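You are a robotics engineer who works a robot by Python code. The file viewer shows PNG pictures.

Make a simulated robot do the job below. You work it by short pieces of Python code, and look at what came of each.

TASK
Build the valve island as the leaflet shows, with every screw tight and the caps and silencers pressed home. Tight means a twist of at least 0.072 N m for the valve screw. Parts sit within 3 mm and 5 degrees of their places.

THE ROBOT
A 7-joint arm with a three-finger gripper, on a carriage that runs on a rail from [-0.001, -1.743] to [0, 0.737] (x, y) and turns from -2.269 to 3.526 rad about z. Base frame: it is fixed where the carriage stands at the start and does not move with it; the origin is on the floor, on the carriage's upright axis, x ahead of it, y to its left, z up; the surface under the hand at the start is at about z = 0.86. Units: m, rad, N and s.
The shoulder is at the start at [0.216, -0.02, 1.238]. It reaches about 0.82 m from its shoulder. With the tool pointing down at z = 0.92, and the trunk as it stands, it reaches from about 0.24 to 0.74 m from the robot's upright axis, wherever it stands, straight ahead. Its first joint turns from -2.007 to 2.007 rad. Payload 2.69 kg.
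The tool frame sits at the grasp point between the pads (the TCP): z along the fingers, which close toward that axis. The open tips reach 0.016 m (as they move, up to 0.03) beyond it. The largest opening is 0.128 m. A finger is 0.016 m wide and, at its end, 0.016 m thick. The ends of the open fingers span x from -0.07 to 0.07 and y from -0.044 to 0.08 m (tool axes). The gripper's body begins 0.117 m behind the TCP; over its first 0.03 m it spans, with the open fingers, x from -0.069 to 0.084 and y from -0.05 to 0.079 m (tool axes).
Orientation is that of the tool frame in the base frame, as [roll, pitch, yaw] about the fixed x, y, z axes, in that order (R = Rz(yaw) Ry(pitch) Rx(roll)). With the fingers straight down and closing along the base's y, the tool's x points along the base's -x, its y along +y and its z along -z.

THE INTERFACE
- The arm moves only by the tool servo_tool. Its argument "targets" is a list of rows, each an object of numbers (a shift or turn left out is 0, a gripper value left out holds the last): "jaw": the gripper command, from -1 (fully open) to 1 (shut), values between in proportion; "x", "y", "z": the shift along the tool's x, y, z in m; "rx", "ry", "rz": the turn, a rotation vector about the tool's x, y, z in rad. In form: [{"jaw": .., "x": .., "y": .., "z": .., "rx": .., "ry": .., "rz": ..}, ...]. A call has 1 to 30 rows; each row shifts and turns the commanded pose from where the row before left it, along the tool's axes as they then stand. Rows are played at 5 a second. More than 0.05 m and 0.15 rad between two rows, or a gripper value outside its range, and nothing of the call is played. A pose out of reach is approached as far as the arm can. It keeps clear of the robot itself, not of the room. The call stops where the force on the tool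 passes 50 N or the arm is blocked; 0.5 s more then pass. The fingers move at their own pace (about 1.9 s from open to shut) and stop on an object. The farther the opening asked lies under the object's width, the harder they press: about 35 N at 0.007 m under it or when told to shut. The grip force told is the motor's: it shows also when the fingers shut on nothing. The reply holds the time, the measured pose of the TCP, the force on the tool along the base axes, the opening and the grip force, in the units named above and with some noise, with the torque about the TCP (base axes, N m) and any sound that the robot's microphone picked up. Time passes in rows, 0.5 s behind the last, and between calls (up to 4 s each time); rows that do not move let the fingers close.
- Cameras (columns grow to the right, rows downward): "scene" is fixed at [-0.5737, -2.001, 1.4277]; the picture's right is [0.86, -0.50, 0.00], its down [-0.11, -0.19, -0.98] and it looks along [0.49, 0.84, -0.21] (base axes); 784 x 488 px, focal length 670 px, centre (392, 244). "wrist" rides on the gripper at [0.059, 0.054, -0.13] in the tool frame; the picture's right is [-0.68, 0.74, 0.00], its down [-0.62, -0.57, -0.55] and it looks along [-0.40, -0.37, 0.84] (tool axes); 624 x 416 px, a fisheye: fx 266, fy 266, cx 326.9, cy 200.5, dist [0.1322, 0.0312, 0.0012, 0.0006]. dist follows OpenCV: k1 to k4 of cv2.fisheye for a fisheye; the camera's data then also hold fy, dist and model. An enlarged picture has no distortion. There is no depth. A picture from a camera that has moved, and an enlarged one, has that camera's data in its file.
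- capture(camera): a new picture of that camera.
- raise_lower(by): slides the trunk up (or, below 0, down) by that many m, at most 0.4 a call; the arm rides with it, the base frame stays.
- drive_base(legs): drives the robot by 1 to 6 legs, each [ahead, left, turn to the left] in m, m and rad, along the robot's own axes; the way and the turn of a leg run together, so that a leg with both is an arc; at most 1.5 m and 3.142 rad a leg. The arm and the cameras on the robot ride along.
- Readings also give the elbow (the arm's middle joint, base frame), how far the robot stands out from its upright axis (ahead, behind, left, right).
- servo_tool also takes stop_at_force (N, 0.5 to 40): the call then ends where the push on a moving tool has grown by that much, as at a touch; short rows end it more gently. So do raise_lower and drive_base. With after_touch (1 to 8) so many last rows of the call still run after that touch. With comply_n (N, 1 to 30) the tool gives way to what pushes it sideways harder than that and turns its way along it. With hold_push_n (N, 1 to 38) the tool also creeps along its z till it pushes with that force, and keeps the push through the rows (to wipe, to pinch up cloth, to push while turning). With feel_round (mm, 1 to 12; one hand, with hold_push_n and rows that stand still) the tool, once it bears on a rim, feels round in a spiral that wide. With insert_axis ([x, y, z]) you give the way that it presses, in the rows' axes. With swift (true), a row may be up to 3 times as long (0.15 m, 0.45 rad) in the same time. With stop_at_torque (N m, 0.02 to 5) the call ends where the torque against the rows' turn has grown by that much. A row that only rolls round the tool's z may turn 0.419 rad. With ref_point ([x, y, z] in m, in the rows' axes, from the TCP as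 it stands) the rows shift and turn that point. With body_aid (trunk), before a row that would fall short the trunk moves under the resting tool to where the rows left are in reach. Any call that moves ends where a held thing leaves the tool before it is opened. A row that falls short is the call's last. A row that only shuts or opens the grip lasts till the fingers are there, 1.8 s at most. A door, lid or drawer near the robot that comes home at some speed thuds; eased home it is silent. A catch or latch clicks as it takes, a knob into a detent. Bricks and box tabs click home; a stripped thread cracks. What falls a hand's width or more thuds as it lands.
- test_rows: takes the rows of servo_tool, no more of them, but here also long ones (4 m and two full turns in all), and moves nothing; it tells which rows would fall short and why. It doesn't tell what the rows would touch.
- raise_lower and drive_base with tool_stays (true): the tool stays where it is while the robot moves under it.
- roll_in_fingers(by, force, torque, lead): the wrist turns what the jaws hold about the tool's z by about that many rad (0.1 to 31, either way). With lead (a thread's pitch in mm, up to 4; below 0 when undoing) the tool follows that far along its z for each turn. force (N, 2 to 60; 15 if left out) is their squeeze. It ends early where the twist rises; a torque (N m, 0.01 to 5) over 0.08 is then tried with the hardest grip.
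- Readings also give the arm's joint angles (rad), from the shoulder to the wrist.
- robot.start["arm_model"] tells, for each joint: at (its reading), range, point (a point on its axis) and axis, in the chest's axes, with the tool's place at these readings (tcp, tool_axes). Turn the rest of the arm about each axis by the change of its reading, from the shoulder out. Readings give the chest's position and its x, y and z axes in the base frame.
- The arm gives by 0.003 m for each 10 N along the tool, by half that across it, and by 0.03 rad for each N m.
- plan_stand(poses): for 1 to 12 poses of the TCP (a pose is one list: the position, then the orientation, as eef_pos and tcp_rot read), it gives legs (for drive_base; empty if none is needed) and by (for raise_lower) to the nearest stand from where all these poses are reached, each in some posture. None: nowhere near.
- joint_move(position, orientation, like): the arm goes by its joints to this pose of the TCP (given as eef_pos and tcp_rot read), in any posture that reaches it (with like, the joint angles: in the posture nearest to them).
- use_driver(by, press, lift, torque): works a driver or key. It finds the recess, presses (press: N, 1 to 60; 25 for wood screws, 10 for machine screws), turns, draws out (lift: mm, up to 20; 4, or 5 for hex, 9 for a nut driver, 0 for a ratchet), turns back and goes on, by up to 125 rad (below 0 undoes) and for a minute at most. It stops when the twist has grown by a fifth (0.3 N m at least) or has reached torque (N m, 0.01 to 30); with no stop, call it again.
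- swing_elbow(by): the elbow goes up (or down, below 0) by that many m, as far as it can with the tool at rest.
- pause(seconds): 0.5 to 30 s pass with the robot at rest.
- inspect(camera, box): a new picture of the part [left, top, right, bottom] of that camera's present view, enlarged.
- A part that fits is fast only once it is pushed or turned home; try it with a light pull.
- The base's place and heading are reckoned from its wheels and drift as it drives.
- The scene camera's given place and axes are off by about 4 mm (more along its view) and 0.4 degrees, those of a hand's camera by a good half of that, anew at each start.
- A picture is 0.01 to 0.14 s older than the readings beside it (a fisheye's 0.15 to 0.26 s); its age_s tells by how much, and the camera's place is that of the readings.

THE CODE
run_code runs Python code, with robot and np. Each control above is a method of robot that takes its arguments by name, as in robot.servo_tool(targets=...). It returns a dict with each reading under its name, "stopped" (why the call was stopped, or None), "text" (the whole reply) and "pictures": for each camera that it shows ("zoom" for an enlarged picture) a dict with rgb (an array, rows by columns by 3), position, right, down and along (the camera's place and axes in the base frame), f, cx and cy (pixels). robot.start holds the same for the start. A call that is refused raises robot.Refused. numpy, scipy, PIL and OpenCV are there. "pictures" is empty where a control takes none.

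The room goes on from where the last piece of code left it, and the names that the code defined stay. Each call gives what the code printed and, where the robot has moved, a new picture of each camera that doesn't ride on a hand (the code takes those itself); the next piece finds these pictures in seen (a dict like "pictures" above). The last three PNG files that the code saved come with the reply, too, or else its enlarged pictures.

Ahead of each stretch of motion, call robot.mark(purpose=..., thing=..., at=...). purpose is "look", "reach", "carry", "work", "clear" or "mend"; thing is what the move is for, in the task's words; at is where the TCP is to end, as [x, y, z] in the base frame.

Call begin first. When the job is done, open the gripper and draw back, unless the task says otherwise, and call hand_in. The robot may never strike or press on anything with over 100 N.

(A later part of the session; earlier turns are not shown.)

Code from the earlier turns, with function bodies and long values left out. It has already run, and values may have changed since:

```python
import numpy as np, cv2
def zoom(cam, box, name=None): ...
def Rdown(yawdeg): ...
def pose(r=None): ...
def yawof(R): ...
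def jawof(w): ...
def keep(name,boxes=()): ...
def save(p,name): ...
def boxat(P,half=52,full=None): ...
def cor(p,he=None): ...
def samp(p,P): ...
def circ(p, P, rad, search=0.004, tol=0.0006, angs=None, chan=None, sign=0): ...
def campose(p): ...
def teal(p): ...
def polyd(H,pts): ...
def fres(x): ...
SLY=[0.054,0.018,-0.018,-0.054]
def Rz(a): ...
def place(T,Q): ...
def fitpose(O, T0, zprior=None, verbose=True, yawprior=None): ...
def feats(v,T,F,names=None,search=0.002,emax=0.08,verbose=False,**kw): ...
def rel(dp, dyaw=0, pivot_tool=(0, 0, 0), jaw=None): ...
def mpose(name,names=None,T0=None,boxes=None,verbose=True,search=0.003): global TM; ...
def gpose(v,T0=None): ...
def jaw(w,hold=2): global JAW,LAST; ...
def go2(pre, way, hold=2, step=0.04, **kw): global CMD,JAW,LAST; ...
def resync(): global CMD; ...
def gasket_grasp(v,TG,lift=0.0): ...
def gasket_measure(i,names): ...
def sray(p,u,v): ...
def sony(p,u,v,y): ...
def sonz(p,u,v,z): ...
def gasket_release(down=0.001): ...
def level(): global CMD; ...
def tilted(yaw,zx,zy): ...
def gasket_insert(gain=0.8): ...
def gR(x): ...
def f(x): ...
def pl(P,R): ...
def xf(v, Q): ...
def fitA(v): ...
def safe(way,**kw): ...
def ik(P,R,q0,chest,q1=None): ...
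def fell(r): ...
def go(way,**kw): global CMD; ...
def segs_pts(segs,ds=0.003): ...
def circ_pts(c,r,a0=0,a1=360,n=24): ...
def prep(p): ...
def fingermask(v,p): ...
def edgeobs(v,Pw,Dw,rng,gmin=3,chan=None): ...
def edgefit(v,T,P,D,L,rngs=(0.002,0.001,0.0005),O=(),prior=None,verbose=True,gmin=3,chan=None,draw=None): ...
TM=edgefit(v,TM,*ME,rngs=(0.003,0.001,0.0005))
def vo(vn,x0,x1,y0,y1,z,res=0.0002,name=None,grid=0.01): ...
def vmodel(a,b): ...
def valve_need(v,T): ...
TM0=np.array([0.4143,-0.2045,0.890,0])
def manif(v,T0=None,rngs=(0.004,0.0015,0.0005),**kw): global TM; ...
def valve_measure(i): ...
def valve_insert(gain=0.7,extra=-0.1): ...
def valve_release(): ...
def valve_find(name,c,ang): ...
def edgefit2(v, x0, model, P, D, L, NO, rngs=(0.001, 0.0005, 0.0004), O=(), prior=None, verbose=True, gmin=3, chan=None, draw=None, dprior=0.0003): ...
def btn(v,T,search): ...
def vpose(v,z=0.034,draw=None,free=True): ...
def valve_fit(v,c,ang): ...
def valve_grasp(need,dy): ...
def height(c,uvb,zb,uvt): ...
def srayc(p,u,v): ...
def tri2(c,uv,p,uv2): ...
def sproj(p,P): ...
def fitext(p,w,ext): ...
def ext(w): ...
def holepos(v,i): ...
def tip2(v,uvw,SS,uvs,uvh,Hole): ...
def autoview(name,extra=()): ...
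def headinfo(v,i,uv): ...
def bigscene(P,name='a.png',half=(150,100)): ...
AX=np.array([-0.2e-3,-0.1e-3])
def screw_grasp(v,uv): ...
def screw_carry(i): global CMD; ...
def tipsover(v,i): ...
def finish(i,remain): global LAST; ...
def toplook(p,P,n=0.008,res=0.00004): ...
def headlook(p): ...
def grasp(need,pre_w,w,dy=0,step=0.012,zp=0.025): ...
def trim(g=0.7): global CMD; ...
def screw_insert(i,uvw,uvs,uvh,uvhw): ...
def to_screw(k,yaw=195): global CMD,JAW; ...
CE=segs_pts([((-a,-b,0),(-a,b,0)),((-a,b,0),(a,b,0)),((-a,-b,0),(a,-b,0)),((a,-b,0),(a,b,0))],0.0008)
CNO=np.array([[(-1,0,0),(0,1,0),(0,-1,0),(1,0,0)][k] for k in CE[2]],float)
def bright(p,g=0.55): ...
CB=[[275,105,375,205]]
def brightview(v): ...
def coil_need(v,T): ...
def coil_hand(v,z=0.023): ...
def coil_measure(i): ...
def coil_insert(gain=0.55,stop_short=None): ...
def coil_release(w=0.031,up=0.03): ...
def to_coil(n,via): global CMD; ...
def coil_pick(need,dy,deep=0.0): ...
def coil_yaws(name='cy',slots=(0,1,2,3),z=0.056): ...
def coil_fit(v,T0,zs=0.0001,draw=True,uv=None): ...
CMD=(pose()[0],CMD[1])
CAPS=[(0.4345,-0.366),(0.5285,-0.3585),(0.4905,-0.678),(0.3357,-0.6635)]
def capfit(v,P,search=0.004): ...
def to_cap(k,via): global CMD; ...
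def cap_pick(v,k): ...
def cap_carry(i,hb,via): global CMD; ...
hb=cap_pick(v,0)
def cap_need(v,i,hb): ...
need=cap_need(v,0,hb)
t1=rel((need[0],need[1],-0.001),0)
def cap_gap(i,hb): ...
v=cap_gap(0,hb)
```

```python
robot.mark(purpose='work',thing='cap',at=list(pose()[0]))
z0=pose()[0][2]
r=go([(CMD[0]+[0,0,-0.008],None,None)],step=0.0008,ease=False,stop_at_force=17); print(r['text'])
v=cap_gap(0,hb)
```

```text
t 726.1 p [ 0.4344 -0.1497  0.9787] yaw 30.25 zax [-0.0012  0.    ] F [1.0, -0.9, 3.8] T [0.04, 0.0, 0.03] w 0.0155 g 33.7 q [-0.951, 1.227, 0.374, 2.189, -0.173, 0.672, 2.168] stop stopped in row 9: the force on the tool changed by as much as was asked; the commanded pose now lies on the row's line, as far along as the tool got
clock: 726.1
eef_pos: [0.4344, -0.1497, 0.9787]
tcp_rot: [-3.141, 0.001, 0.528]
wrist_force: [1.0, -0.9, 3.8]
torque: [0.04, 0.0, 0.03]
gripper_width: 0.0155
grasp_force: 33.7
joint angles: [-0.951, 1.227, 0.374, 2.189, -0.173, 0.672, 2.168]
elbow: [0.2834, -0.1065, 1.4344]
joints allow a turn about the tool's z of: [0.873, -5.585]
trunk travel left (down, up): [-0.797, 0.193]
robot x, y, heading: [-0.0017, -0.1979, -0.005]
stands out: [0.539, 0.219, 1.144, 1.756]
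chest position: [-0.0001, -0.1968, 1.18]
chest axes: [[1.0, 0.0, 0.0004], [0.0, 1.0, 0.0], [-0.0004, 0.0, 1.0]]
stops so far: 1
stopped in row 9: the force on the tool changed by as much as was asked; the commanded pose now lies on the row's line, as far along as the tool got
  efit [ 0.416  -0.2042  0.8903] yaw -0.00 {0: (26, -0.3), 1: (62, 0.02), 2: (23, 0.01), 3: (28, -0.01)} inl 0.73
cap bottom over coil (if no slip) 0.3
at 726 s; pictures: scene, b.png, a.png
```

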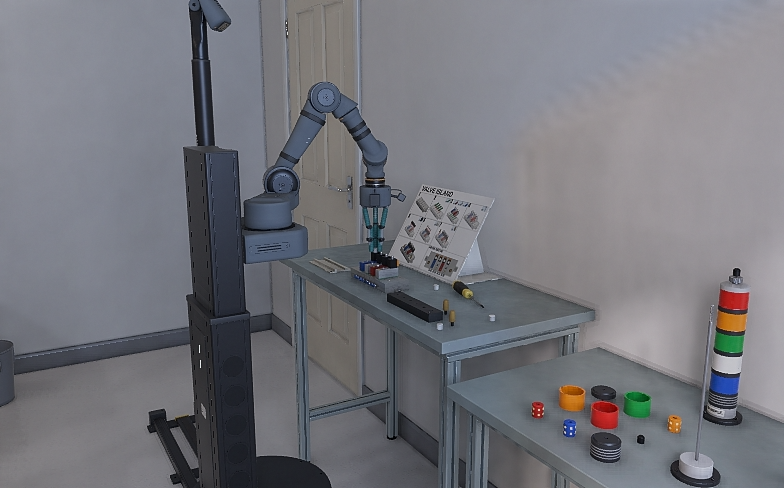

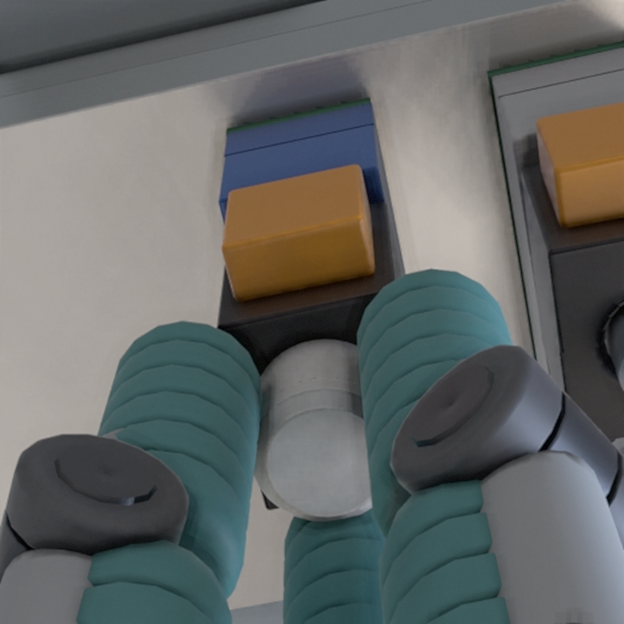

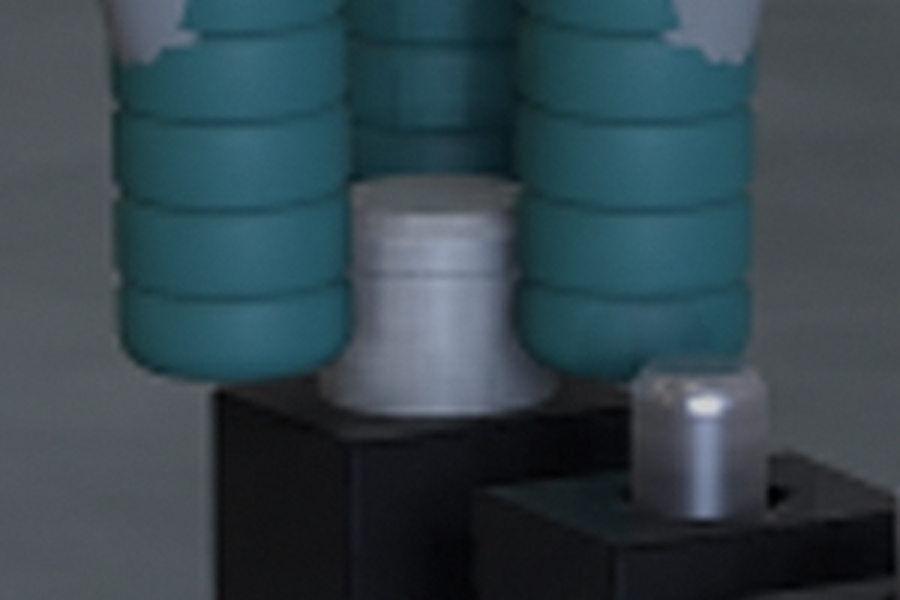

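```python
r=go([],pre=[{'z':-0.0011},{'z':-0.0011}],hold=3); print(r['text'])
v=cap_gap(0,hb)
```

```text
t 727.2 p [ 0.4344 -0.1496  0.9787] yaw 30.25 zax [-0.0022  0.0017] F [-0.8, -0.7, -6.7] T [-0.02, -0.02, 0.03] w 0.0155 g 34.0 q [-0.951, 1.225, 0.374, 2.19, -0.175, 0.674, 2.168] stop None
clock: 727.2
eef_pos: [0.4344, -0.1496, 0.9787]
tcp_rot: [-3.139, 0.001, 0.528]
wrist_force: [-0.8, -0.7, -6.7]
mean force: [-0.22, -0.61, -6.37]
torque: [-0.02, -0.02, 0.03]
gripper_width: 0.0155
grasp_force: 34.0
joint angles: [-0.951, 1.225, 0.374, 2.19, -0.175, 0.674, 2.168]
elbow: [0.2806, -0.1051, 1.434]
joints allow a turn about the tool's z of: [0.873, -5.585]
trunk travel left (down, up): [-0.797, 0.193]
robot x, y, heading: [-0.0017, -0.1979, -0.005]
stands out: [0.539, 0.218, 1.144, 1.756]
chest position: [0.0007, -0.1968, 1.1801]
chest axes: [[1.0, 0.0, -0.0004], [0.0, 1.0, 0.0], [0.0004, 0.0, 1.0]]
stops so far: 1
  efit [ 0.4159 -0.2041  0.8903] yaw -0.00 {0: (26, -0.22), 1: (62, 0.02), 2: (23, 0.01), 3: (28, 0.0)} inl 0.73
cap bottom over coil (if no slip) 0.3
at 727 s; pictures: scene, b.png, a.png
```

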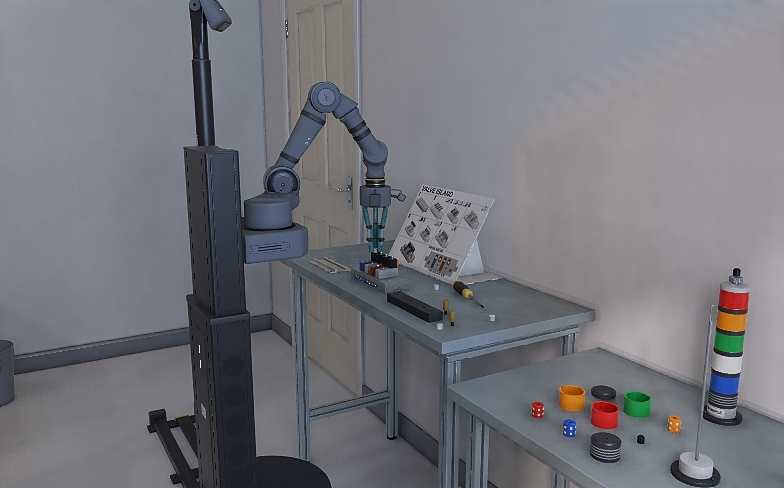

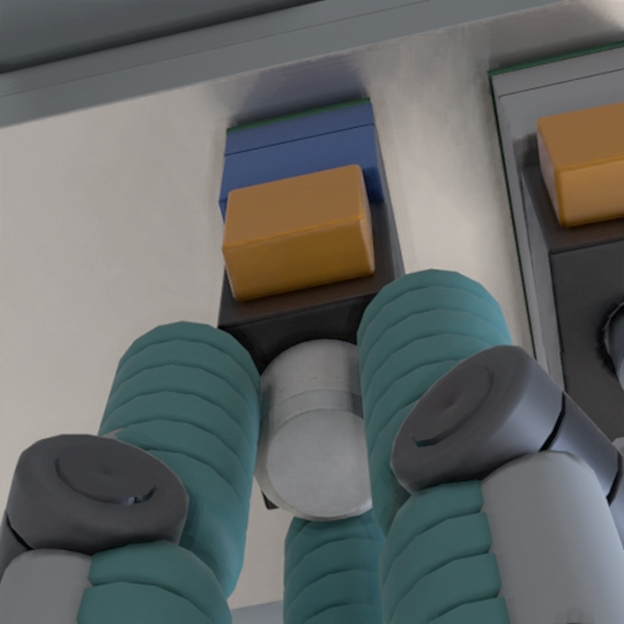

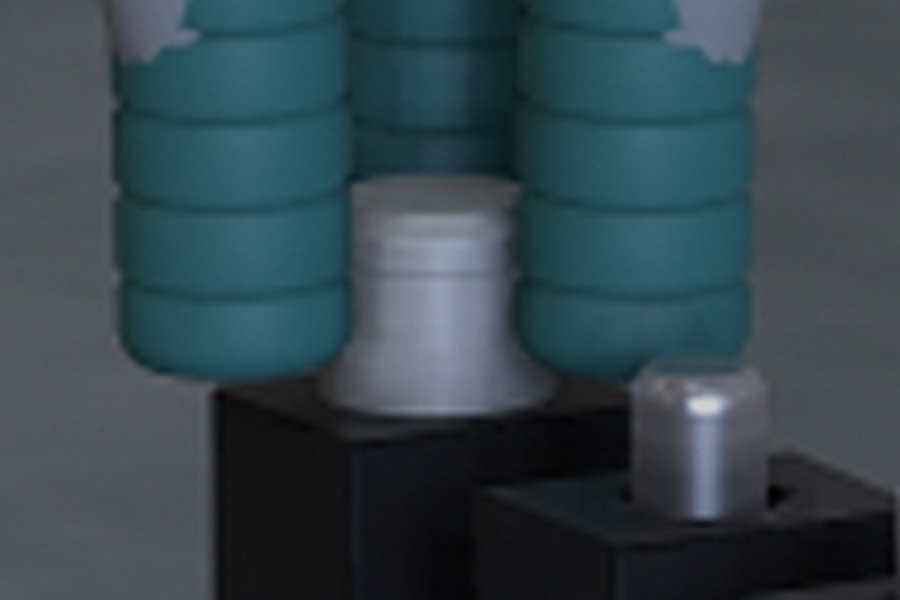

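```python
def cap_release():
    p0=CMD[0].copy(); robot.mark(purpose='clear',thing='cap',at=[p0[0],p0[1],1.003])
    return go([((p0[0],p0[1],1.003),None,None)],pre=[{'jaw':jawof(0.023),'z':0.001},{},{'z':-0.002}],hold=1)
r=cap_release()
v=coil_yaws(slots=(0,1,2,3)); save(bright(v['z'][0]),'t.png')
v=to_cap(1,[((0.48,-0.27,1.0),None,None)])
hb=cap_pick(v,1)
v,SS=cap_carry(1,hb,[((0.49,-0.30,1.005),None,None)]); need=cap_need(v,1,hb)
```

```text
t 728.6 p [ 0.4344 -0.1493  1.0012] yaw 30.25 zax [-0.0012  0.    ] F [-0.3, 0.7, -0.6] T [-0.01, -0.02, -0.03] w 0.0229 g 0.1 q [-0.934, 1.204, 0.305, 2.168, -0.204, 0.778, 2.145] stop None
  efit [ 0.4166 -0.2039  0.8893] yaw -0.05 {0: (40, -0.15), 1: (75, 0.08), 2: (22, 0.06), 3: (28, -0.02)} inl 0.72
coil 1 [-0.9091 -0.0662  0.0507] yaw 0.2
coil 2 [-0.8025 -0.442  -0.1269] yaw -0.8
coil 3 [-0.8832 -0.1142 -0.0938] yaw 0.3
coil 4 [-1.1499 -0.3666  0.0488] yaw -0.6
t 731.0 p [ 0.5276 -0.3588  0.9179] yaw 30.37 zax [-0.0001 -0.0019] F [-0.1, -0.4, 0.0] T [-0.04, -0.01, -0.01] w 0.0282 g 0.1 q [-0.447, 1.058, 0.782, 1.689, -0.206, 0.777, 1.803] stop None
[ 0.5313 -0.358   0.8723] 0.007992621984779874 0.026831039596928764
need [ 0.0018  0.0015 -0.0251]
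t 733.6 p [ 0.5305 -0.357   0.8915] yaw 29.91 zax [-0.0009 -0.0024] F [-0.1, -0.2, 0.1] T [0.0, -0.03, 0.02] w 0.0157 g 32.2 q [-0.457, 1.063, 0.852, 1.681, -0.188, 0.709, 1.836] stop None
top in tool [-0.0003 -0.      0.019 ] 0.008259975081702332 0.06554120478167828 eef z 0.8915
t 736.2 p [ 0.434  -0.1868  0.9927] yaw 30.02 zax [-0.0012  0.    ] F [-0.5, -0.7, -0.3] T [0.01, -0.01, 0.01] w 0.0157 g 32.1 q [-0.833, 1.206, 0.323, 2.201, -0.187, 0.719, 2.063] stop None
  efit [ 0.4156 -0.2046  0.8889] yaw -0.08 {0: (31, -0.28), 1: (65, 0.04), 2: (28, 0.03), 3: (28, -0.01)} inl 0.68
cap bottom apex-derived centre in tool [0.     0.0001 0.0315] 0.0017397528363060494
  efit [ 0.4347 -0.1873  0.9451] yaw 0.97 grow 0.00 {0: (1, -0.15), 1: (9, -0.01), 2: (6, -0.01), 3: (24, -0.01)} inl 0.88
need manifold [ 0.0006  0.0007 -0.0141] coil [ 0.001   0.0001 -0.0141] along scene right 0.00011926190434020375 0.0008312858913680637
at 736 s; pictures: scene, b.png, c.png, a.png
```

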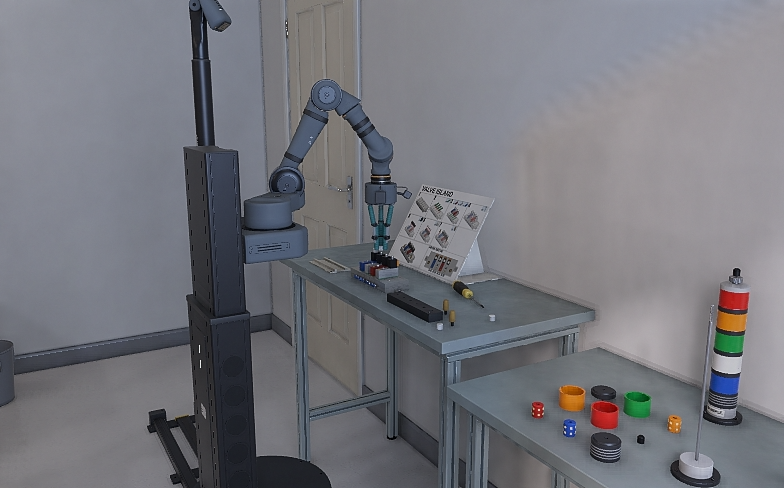

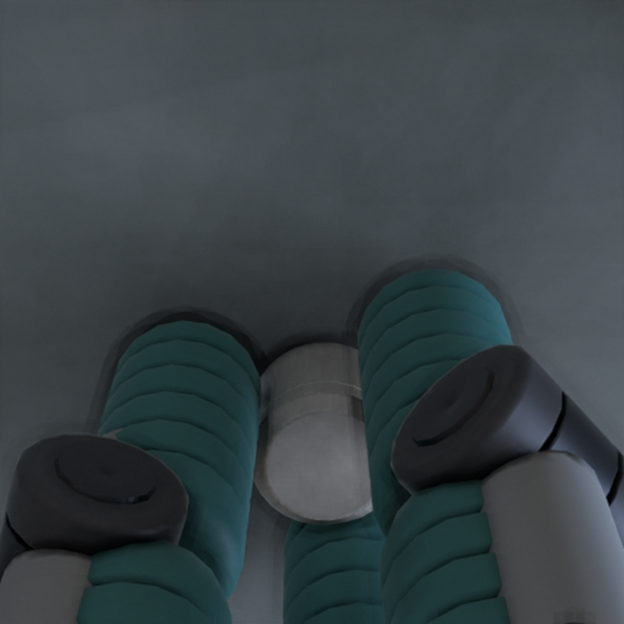

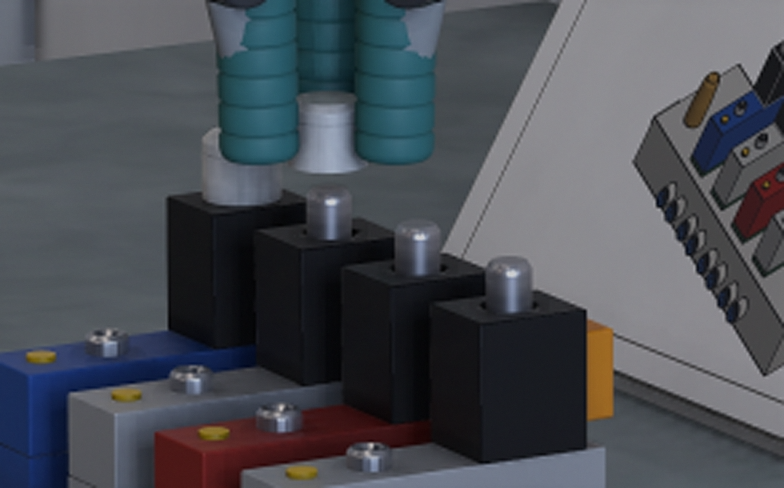

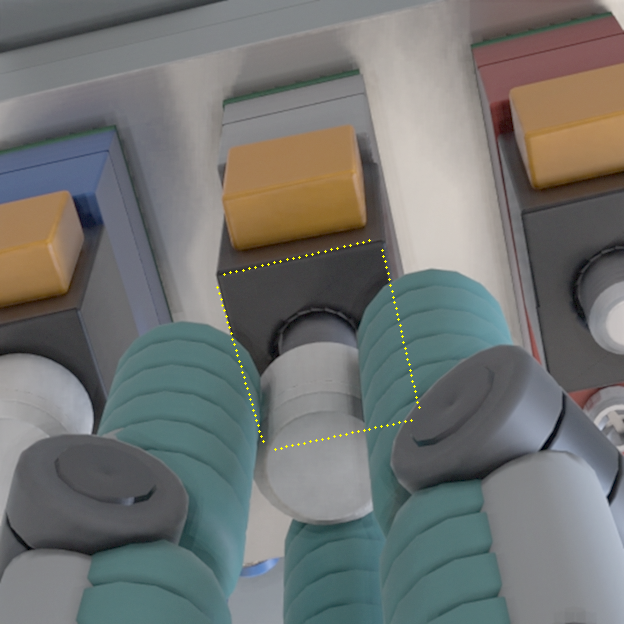

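```python
def cap_set(i,hb,nxy):
    t1=rel((nxy[0],nxy[1],min(need[2]+0.011,-0.0005)),0)
    r=go([t1,(t1[0]+[0,0,-0.0145],None,None)],step=0.0013,ease=False,stop_at_force=6)
    v=keep('pc',CB+[boxat(place(TM0,(x,y,z)),h) for x,y,z,h in [(0,0.085,0,70),(0,-0.085,0,70)]]); manif(v); gap=campose(v['full'])[0][2]-hb-TM[2]-0.056; print('gap',gap)
    if gap>0.003: print('not on'); return False
    robot.mark(purpose='work',thing='cap',at=list(pose()[0]))
    r=go([(CMD[0]+[0,0,-0.008],None,None)],step=0.001,ease=False,stop_at_force=17)
    r=go([],pre=[{'z':-0.0009},{'z':-0.0009}],hold=2); print('pull',r.get('mean force'))
    cap_gap(i,hb); return r['mean force'][2]<-2
ok=cap_set(1,hb,(0.0003,0.0005)); print(ok)
```

```text
t 739.5 p [ 0.4345 -0.1865  0.977 ] yaw 29.91 zax [-0.0006 -0.001 ] F [1.0, -0.5, 0.9] T [-0.02, -0.05, 0.01] w 0.0157 g 32.1 q [-0.841, 1.215, 0.363, 2.215, -0.171, 0.653, 2.08] stop stopped in row 14: the force on the tool changed by as much as was asked; the commanded pose now lies on the row's line, as far along as the tool got
  efit [ 0.4162 -0.2053  0.8893] yaw -0.07 {0: (31, -0.16), 1: (71, 0.04), 2: (28, 0.04), 3: (28, -0.01)} inl 0.70
gap 0.00024673428304605033
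t 741.5 p [ 0.4345 -0.1866  0.977 ] yaw 29.91 zax [-0.002  -0.0005] F [-1.4, 0.3, 0.1] T [0.01, 0.02, 0.0] w 0.0157 g 32.7 q [-0.84, 1.211, 0.365, 2.211, -0.171, 0.656, 2.079] stop stopped in row 7: the force on the tool changed by as much as was asked; the commanded pose now lies on the row's line, as far along as the tool got
t 742.3 p [ 0.4345 -0.1866  0.9771] yaw 29.91 zax [-0.002  -0.0005] F [0.0, 0.6, -3.4] T [0.01, -0.02, 0.02] w 0.0157 g 32.2 q [-0.841, 1.213, 0.363, 2.215, -0.171, 0.654, 2.08] stop None
pull [-0.3, 0.37, -3.65]
  efit [ 0.4162 -0.2053  0.8894] yaw -0.08 {0: (32, -0.16), 1: (70, 0.04), 2: (28, 0.02), 3: (28, -0.01)} inl 0.72
cap bottom over coil (if no slip) 0.2
True
at 742 s; pictures: scene, b.png, a.png
```

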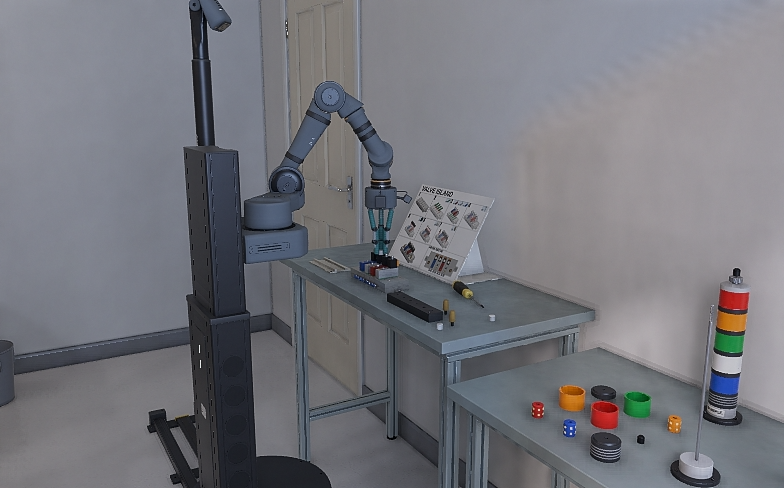

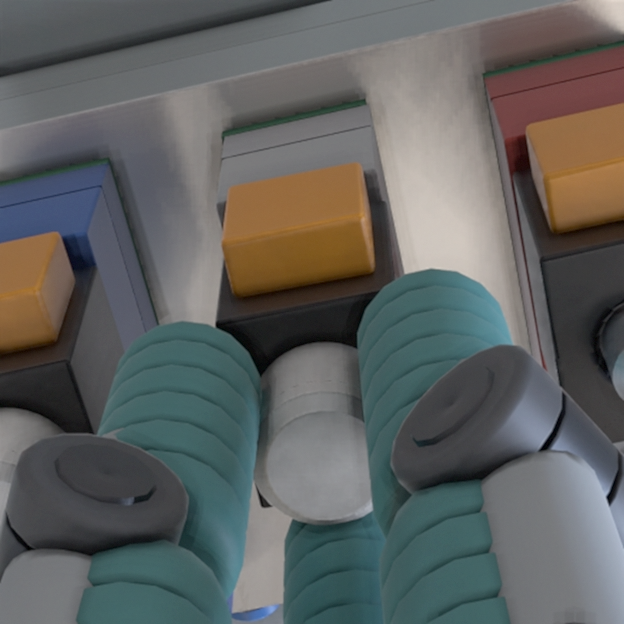

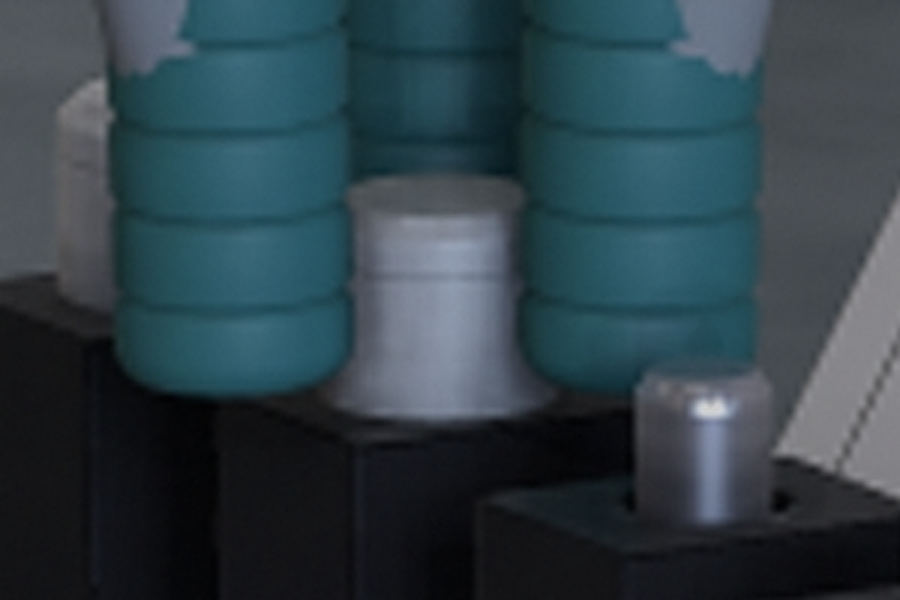

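```python
r=cap_release()
v=to_cap(2,[((0.45,-0.35,1.003),None,None),((0.485,-0.63,0.985),None,None)])
vSil=keep('sil',[boxat((0.414,-0.577,0.88),50),boxat((0.375,-0.663,0.88),50)]); save(vSil['full'],'c.png')
Pc,Rc=campose(v['full']); print(Pc)
```

```text
t 743.7 p [ 0.4334 -0.1853  1.0033] yaw 29.91 zax [-0.002  -0.0005] F [-0.7, -0.1, -0.5] T [-0.01, 0.0, -0.05] w 0.0228 g 0.1 q [-0.824, 1.192, 0.288, 2.192, -0.202, 0.768, 2.054] stop None
t 747.5 p [ 0.4944 -0.6786  0.9149] yaw 29.91 zax [-0.0012  0.    ] F [0.9, 0.0, 0.2] T [0.01, -0.04, 0.0] w 0.0275 g 0.1 q [0.456, 0.499, 1.173, 0.822, -0.382, 1.353, 1.283] stop None
[ 0.4941 -0.6783  0.9136]
at 748 s; pictures: scene, a.png, c.png
```

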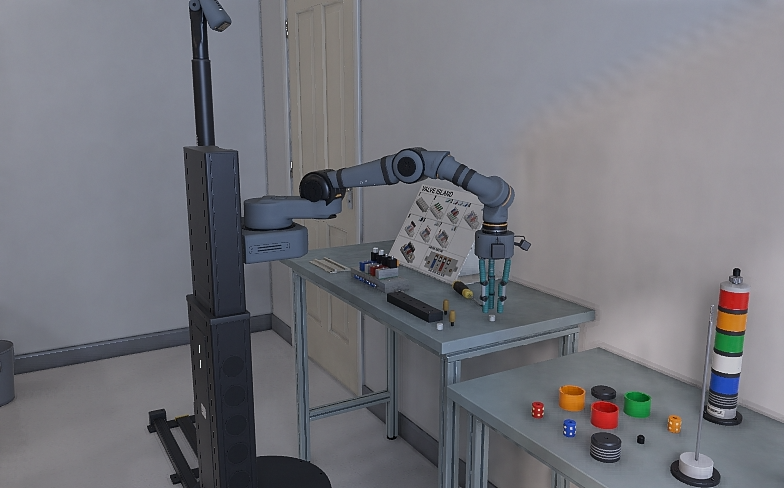

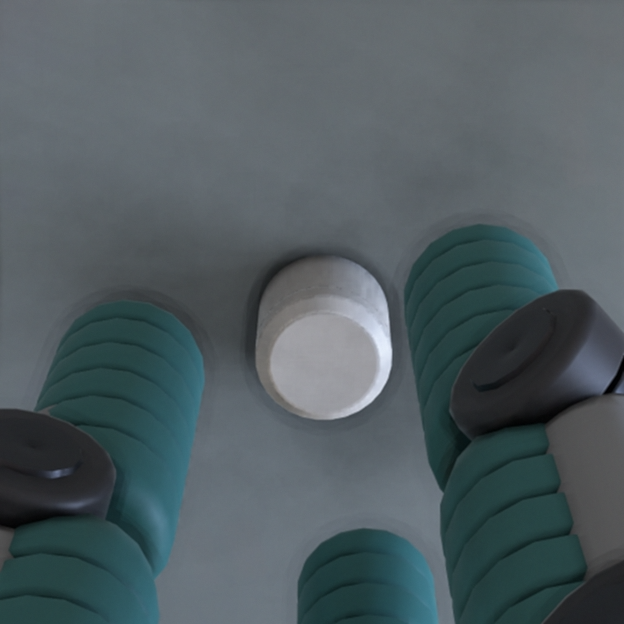

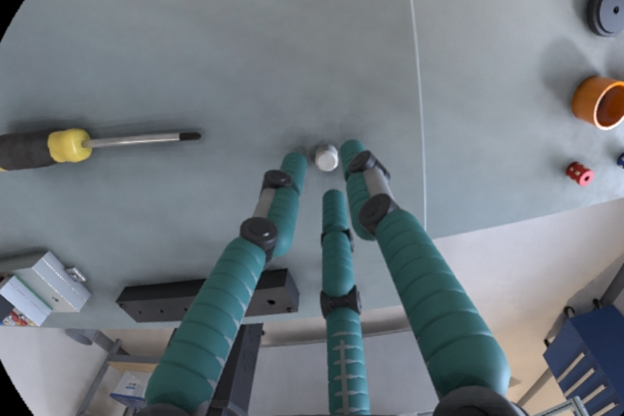

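```python
CAPS[2]=(0.4945,-0.6785)
hb=cap_pick(v,2)
CMD=(CMD[0],Rdown(yawof(CMD[1])+0.3))
v,SS=cap_carry(2,hb,[((0.485,-0.62,0.98),Rdown(30),None),((0.45,-0.35,1.008),None,None)]); need=cap_need(v,2,hb)
```

```text
[ 0.4952 -0.6785  0.8712] 0.007988161593599141 0.031108088308918515
need [ 0.0013 -0.0002 -0.0214]
t 750.0 p [ 0.4922 -0.6778  0.893 ] yaw 29.91 zax [-0.0012  0.    ] F [0.3, -0.4, 0.5] T [0.05, -0.04, 0.04] w 0.0156 g 31.2 q [0.449, 0.506, 1.218, 0.817, -0.365, 1.306, 1.299] stop None
top in tool [0.0001 0.0005 0.019 ] 0.006549173186321833 0.04049216621717939 eef z 0.893
t 753.7 p [ 0.4375 -0.2217  0.9939] yaw 29.91 zax [-0.0012  0.    ] F [0.3, -0.4, 0.7] T [0.0, 0.01, -0.01] w 0.0156 g 32.1 q [-0.735, 1.197, 0.321, 2.178, -0.194, 0.747, 1.963] stop None
  efit [ 0.4151 -0.2046  0.8912] yaw -0.05 {0: (33, -0.09), 1: (76, 0.04), 2: (28, 0.03), 3: (28, -0.02)} inl 0.65
cap bottom apex-derived centre in tool [0.0004 0.0004 0.033 ] 0.0011094694869952931
  efit [ 0.434  -0.2228  0.9474] yaw 1.47 grow -0.03 {1: (7, 0.01), 2: (1, 0.01), 3: (24, 0.0)} inl 0.72
need manifold [-0.0038  0.0004 -0.0147] coil [-0.0034  0.0002 -0.0147] along scene right -0.0034416759919782772 -0.003060369915231481
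at 754 s; pictures: scene, b.png, c.png, a.png
```

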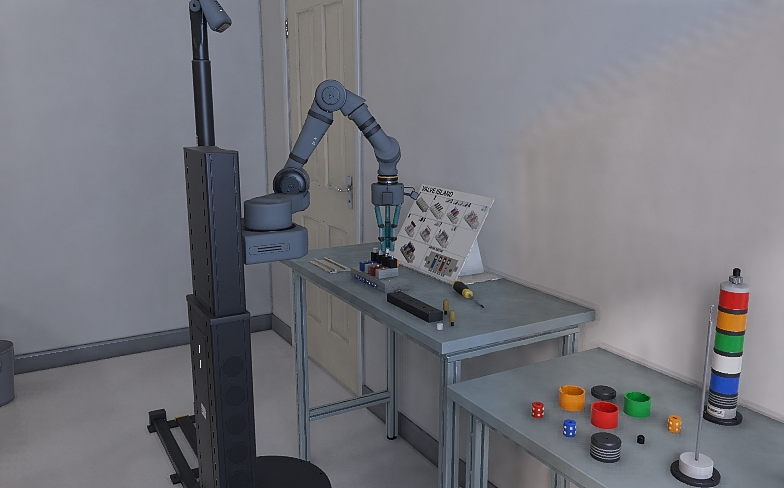

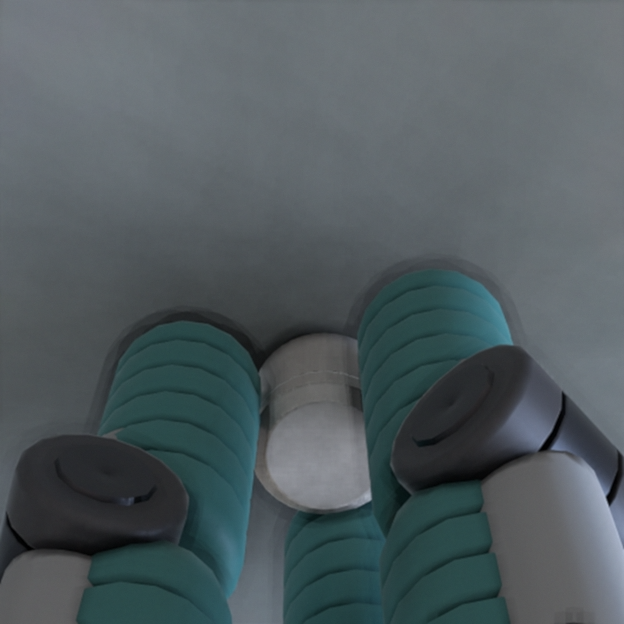

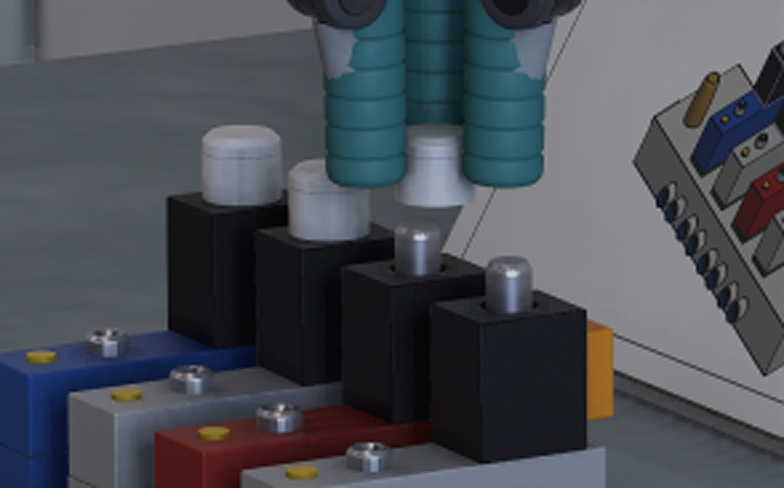

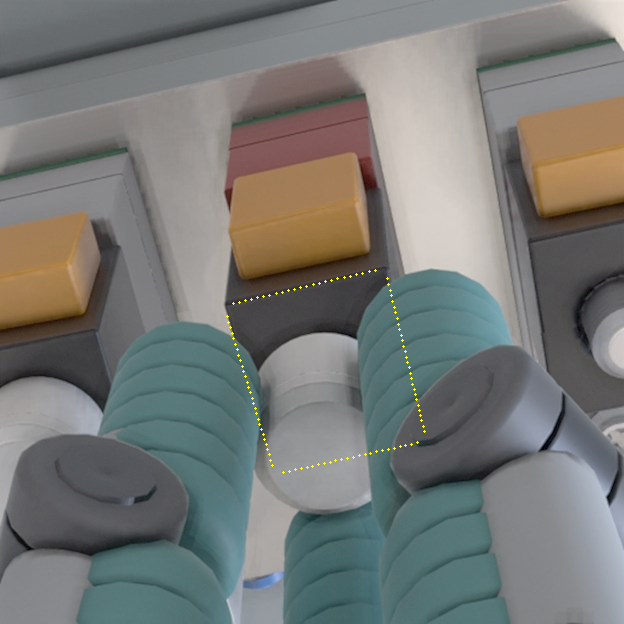

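```python
CMD=(CMD[0],Rdown(yawof(CMD[1])-0.3))
hb+=0.0008; need[2]+=0.0008
ok=cap_set(2,hb,(-0.0037,0.0004)); print(ok)
```

```text
t 757.3 p [ 0.4336 -0.2224  0.9799] yaw 29.91 zax [-0.0012  0.    ] F [0.2, 0.3, 0.8] T [-0.02, 0.03, 0.03] w 0.0156 g 32.4 q [-0.745, 1.213, 0.354, 2.206, -0.173, 0.677, 1.977] stop stopped in row 15: the force on the tool changed by as much as was asked; the commanded pose now lies on the row's line, as far along as the tool got
  efit [ 0.416  -0.2056  0.8907] yaw -0.10 {0: (33, -0.15), 1: (76, 0.06), 2: (28, 0.06), 3: (28, -0.02)} inl 0.69
gap 0.00013543418008792746
t 759.3 p [ 0.4335 -0.2225  0.9799] yaw 29.97 zax [ 0.0025 -0.0004] F [1.2, 0.4, 0.4] T [-0.02, 0.03, -0.04] w 0.0156 g 32.0 q [-0.745, 1.216, 0.351, 2.21, -0.168, 0.67, 1.972] stop stopped in row 7: the force on the tool changed by as much as was asked; the commanded pose now lies on the row's line, as far along as the tool got
t 760.1 p [ 0.4335 -0.2226  0.9799] yaw 29.97 zax [0.0014 0.0015] F [1.8, 1.2, -4.2] T [0.04, -0.03, -0.03] w 0.0156 g 31.8 q [-0.744, 1.218, 0.349, 2.211, -0.166, 0.67, 1.967] stop None
pull [1.46, 2.0, -3.15]
  efit [ 0.4154 -0.2045  0.8907] yaw -0.16 {0: (32, -0.11), 1: (76, 0.06), 2: (28, 0.04), 3: (28, -0.01)} inl 0.67
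cap bottom over coil (if no slip) 0.1
True
at 760 s; pictures: scene, b.png, a.png
```

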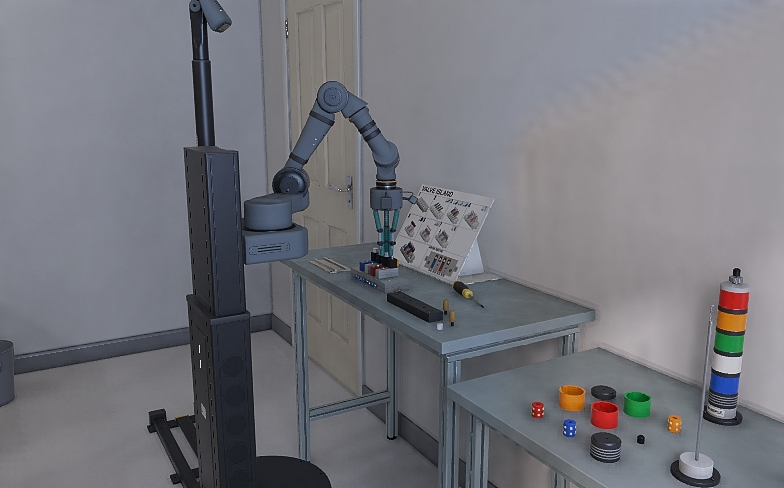

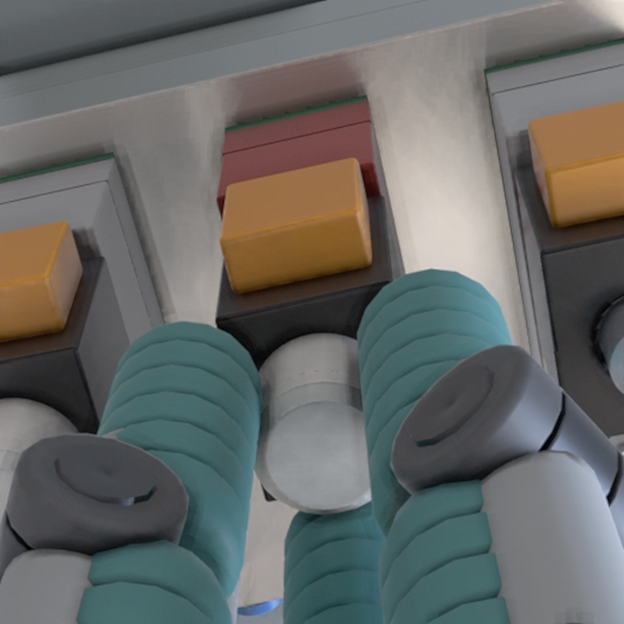

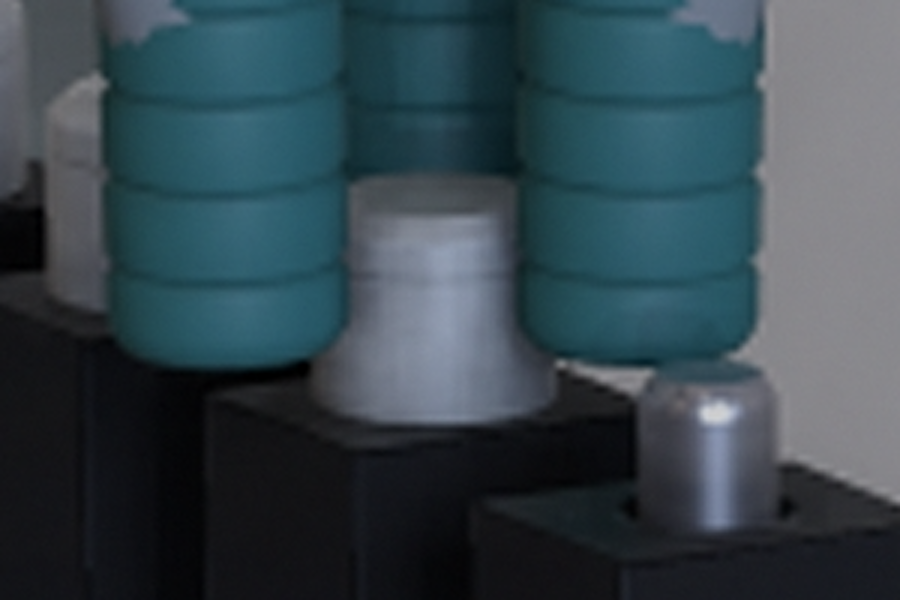

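```python
import inspect as _i
r=cap_release(); v=to_cap(3,[((0.42,-0.35,1.003),None,None),((0.34,-0.62,0.985),None,None)])
save(v['full'],'b.png')
```

```text
t 761.5 p [ 0.4325 -0.2215  1.002 ] yaw 29.97 zax [0.0014 0.0015] F [0.5, 0.0, 0.2] T [-0.01, 0.01, -0.01] w 0.023 g 0.1 q [-0.728, 1.199, 0.281, 2.192, -0.195, 0.773, 1.944] stop None
t 765.0 p [ 0.3381 -0.6649  0.915 ] yaw 29.97 zax [-0.0003  0.0005] F [-0.3, -0.2, 0.0] T [-0.01, 0.0, 0.02] w 0.0275 g 0.1 q [0.286, 0.993, 0.902, 1.412, -0.255, 0.967, 1.08] stop None
at 765 s; pictures: scene, a.png, b.png
```

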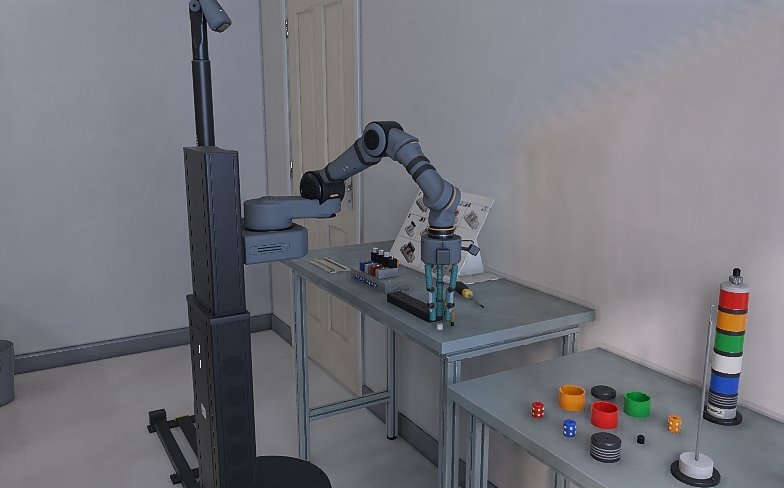

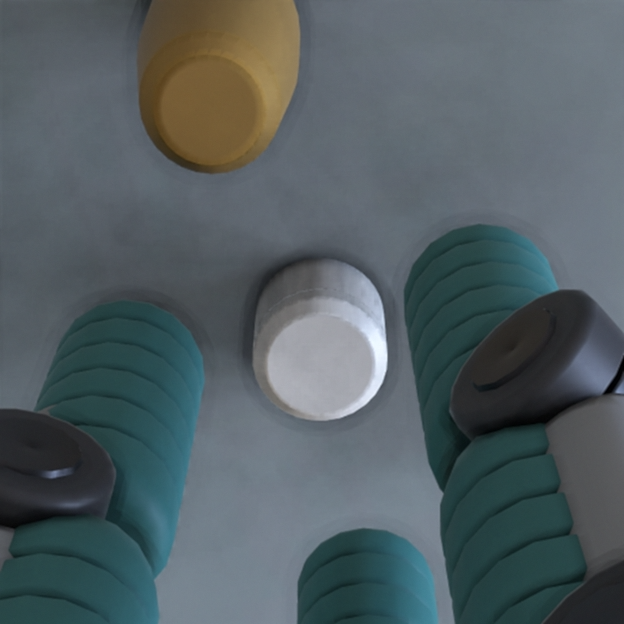

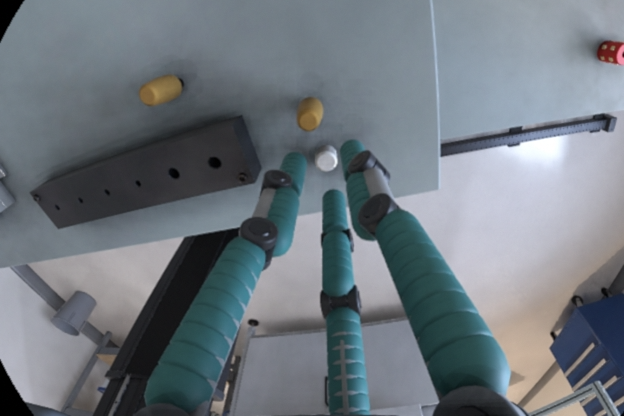

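```python
vs=keep('sil0',[[280,85,340,145],[130,60,195,125]]); save(vs['z'][0],'c.png'); save(vs['z'][1],'d.png')
hb=cap_pick(v,3); print(hb)
```

```text
[ 0.3396 -0.6656  0.873 ] 0.007945167974069358 0.02885495417312249
need [ 0.0007  0.0004 -0.0227]
t 767.2 p [ 0.3389 -0.6641  0.8933] yaw 29.79 zax [-0.0004  0.0027] F [0.1, 0.4, 0.3] T [0.04, -0.02, -0.06] w 0.0154 g 32.1 q [0.278, 1.002, 0.955, 1.408, -0.237, 0.908, 1.098] stop None
top in tool [0.     0.0007 0.019 ] 0.006777760374256621 0.046200696830193955 eef z 0.8933
0.033299999999999996
at 767 s; pictures: scene, c.png, d.png, b.png
```

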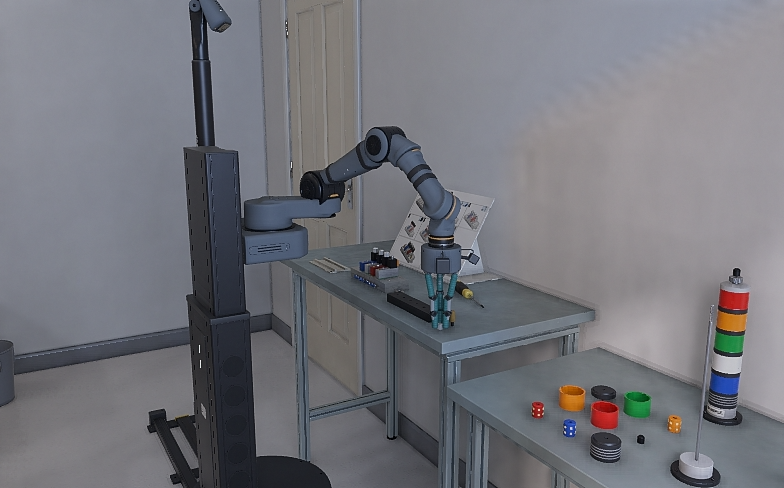

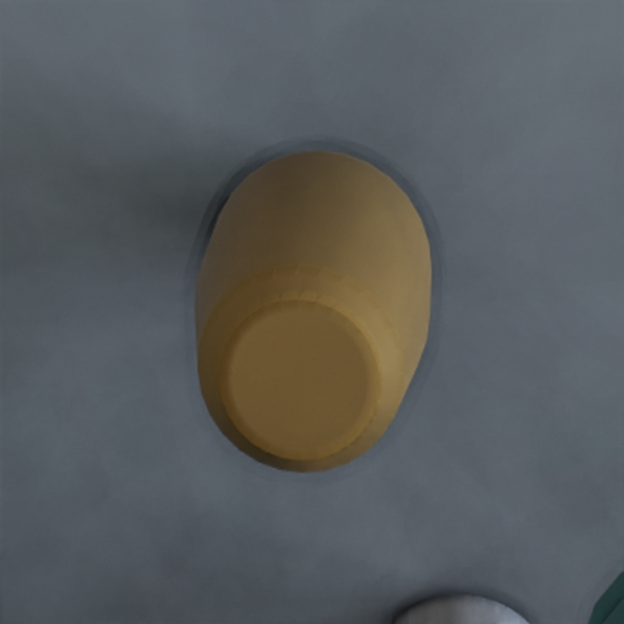

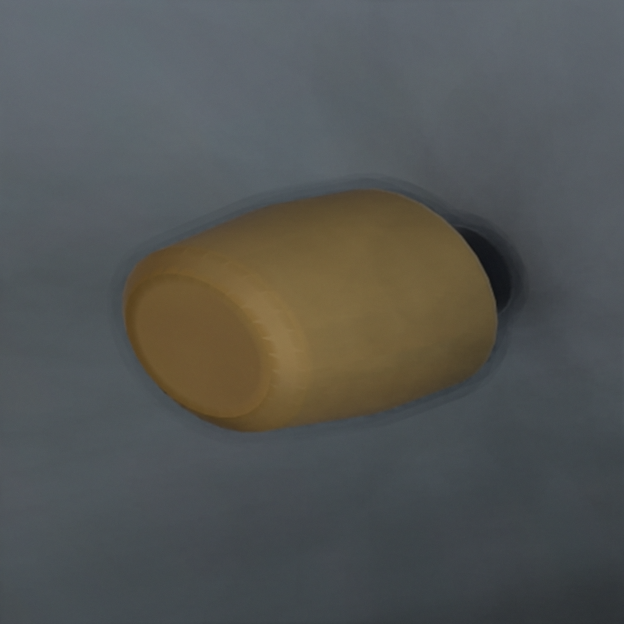

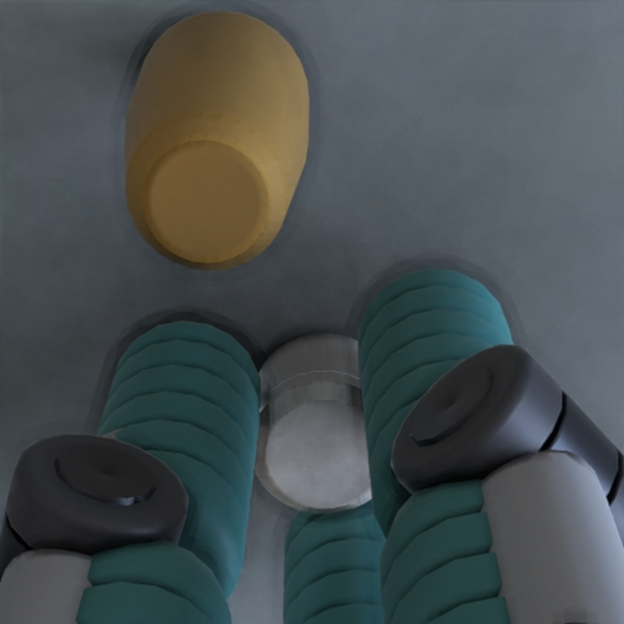

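```python
vs2=keep('sil1',[[270,85,340,155],[110,60,185,135]])
v,SS=cap_carry(3,hb,[((0.345,-0.63,0.985),None,None),((0.42,-0.34,1.008),None,None)]); need=cap_need(v,3,hb); print(need)
```

```text
t 770.7 p [ 0.4335 -0.2564  0.9931] yaw 29.79 zax [-0.0004  0.0027] F [-0.9, 0.6, 0.0] T [0.0, -0.01, 0.0] w 0.0154 g 31.8 q [-0.613, 1.166, 0.309, 2.199, -0.187, 0.738, 1.873] stop None
  efit [ 0.4162 -0.2034  0.8904] yaw -0.05 {0: (28, -0.1), 1: (74, 0.05), 2: (25, 0.0), 3: (28, -0.02)} inl 0.65
cap bottom apex-derived centre in tool [0.0002 0.0002 0.0333] 0.0019648334231639475
  efit [ 0.4348 -0.2577  0.9466] yaw 0.80 grow 0.01 {0: (2, 0.1), 1: (16, -0.01), 2: (7, 0.01), 3: (24, -0.01)} inl 0.73
need manifold [ 0.0008 -0.0004 -0.0145] coil [ 0.0008 -0.0007 -0.0145] along scene right 0.0008551333909088099 0.001022880088100626
[ 0.0008 -0.0005 -0.0145]
at 771 s; pictures: scene, c.png, a.png
```

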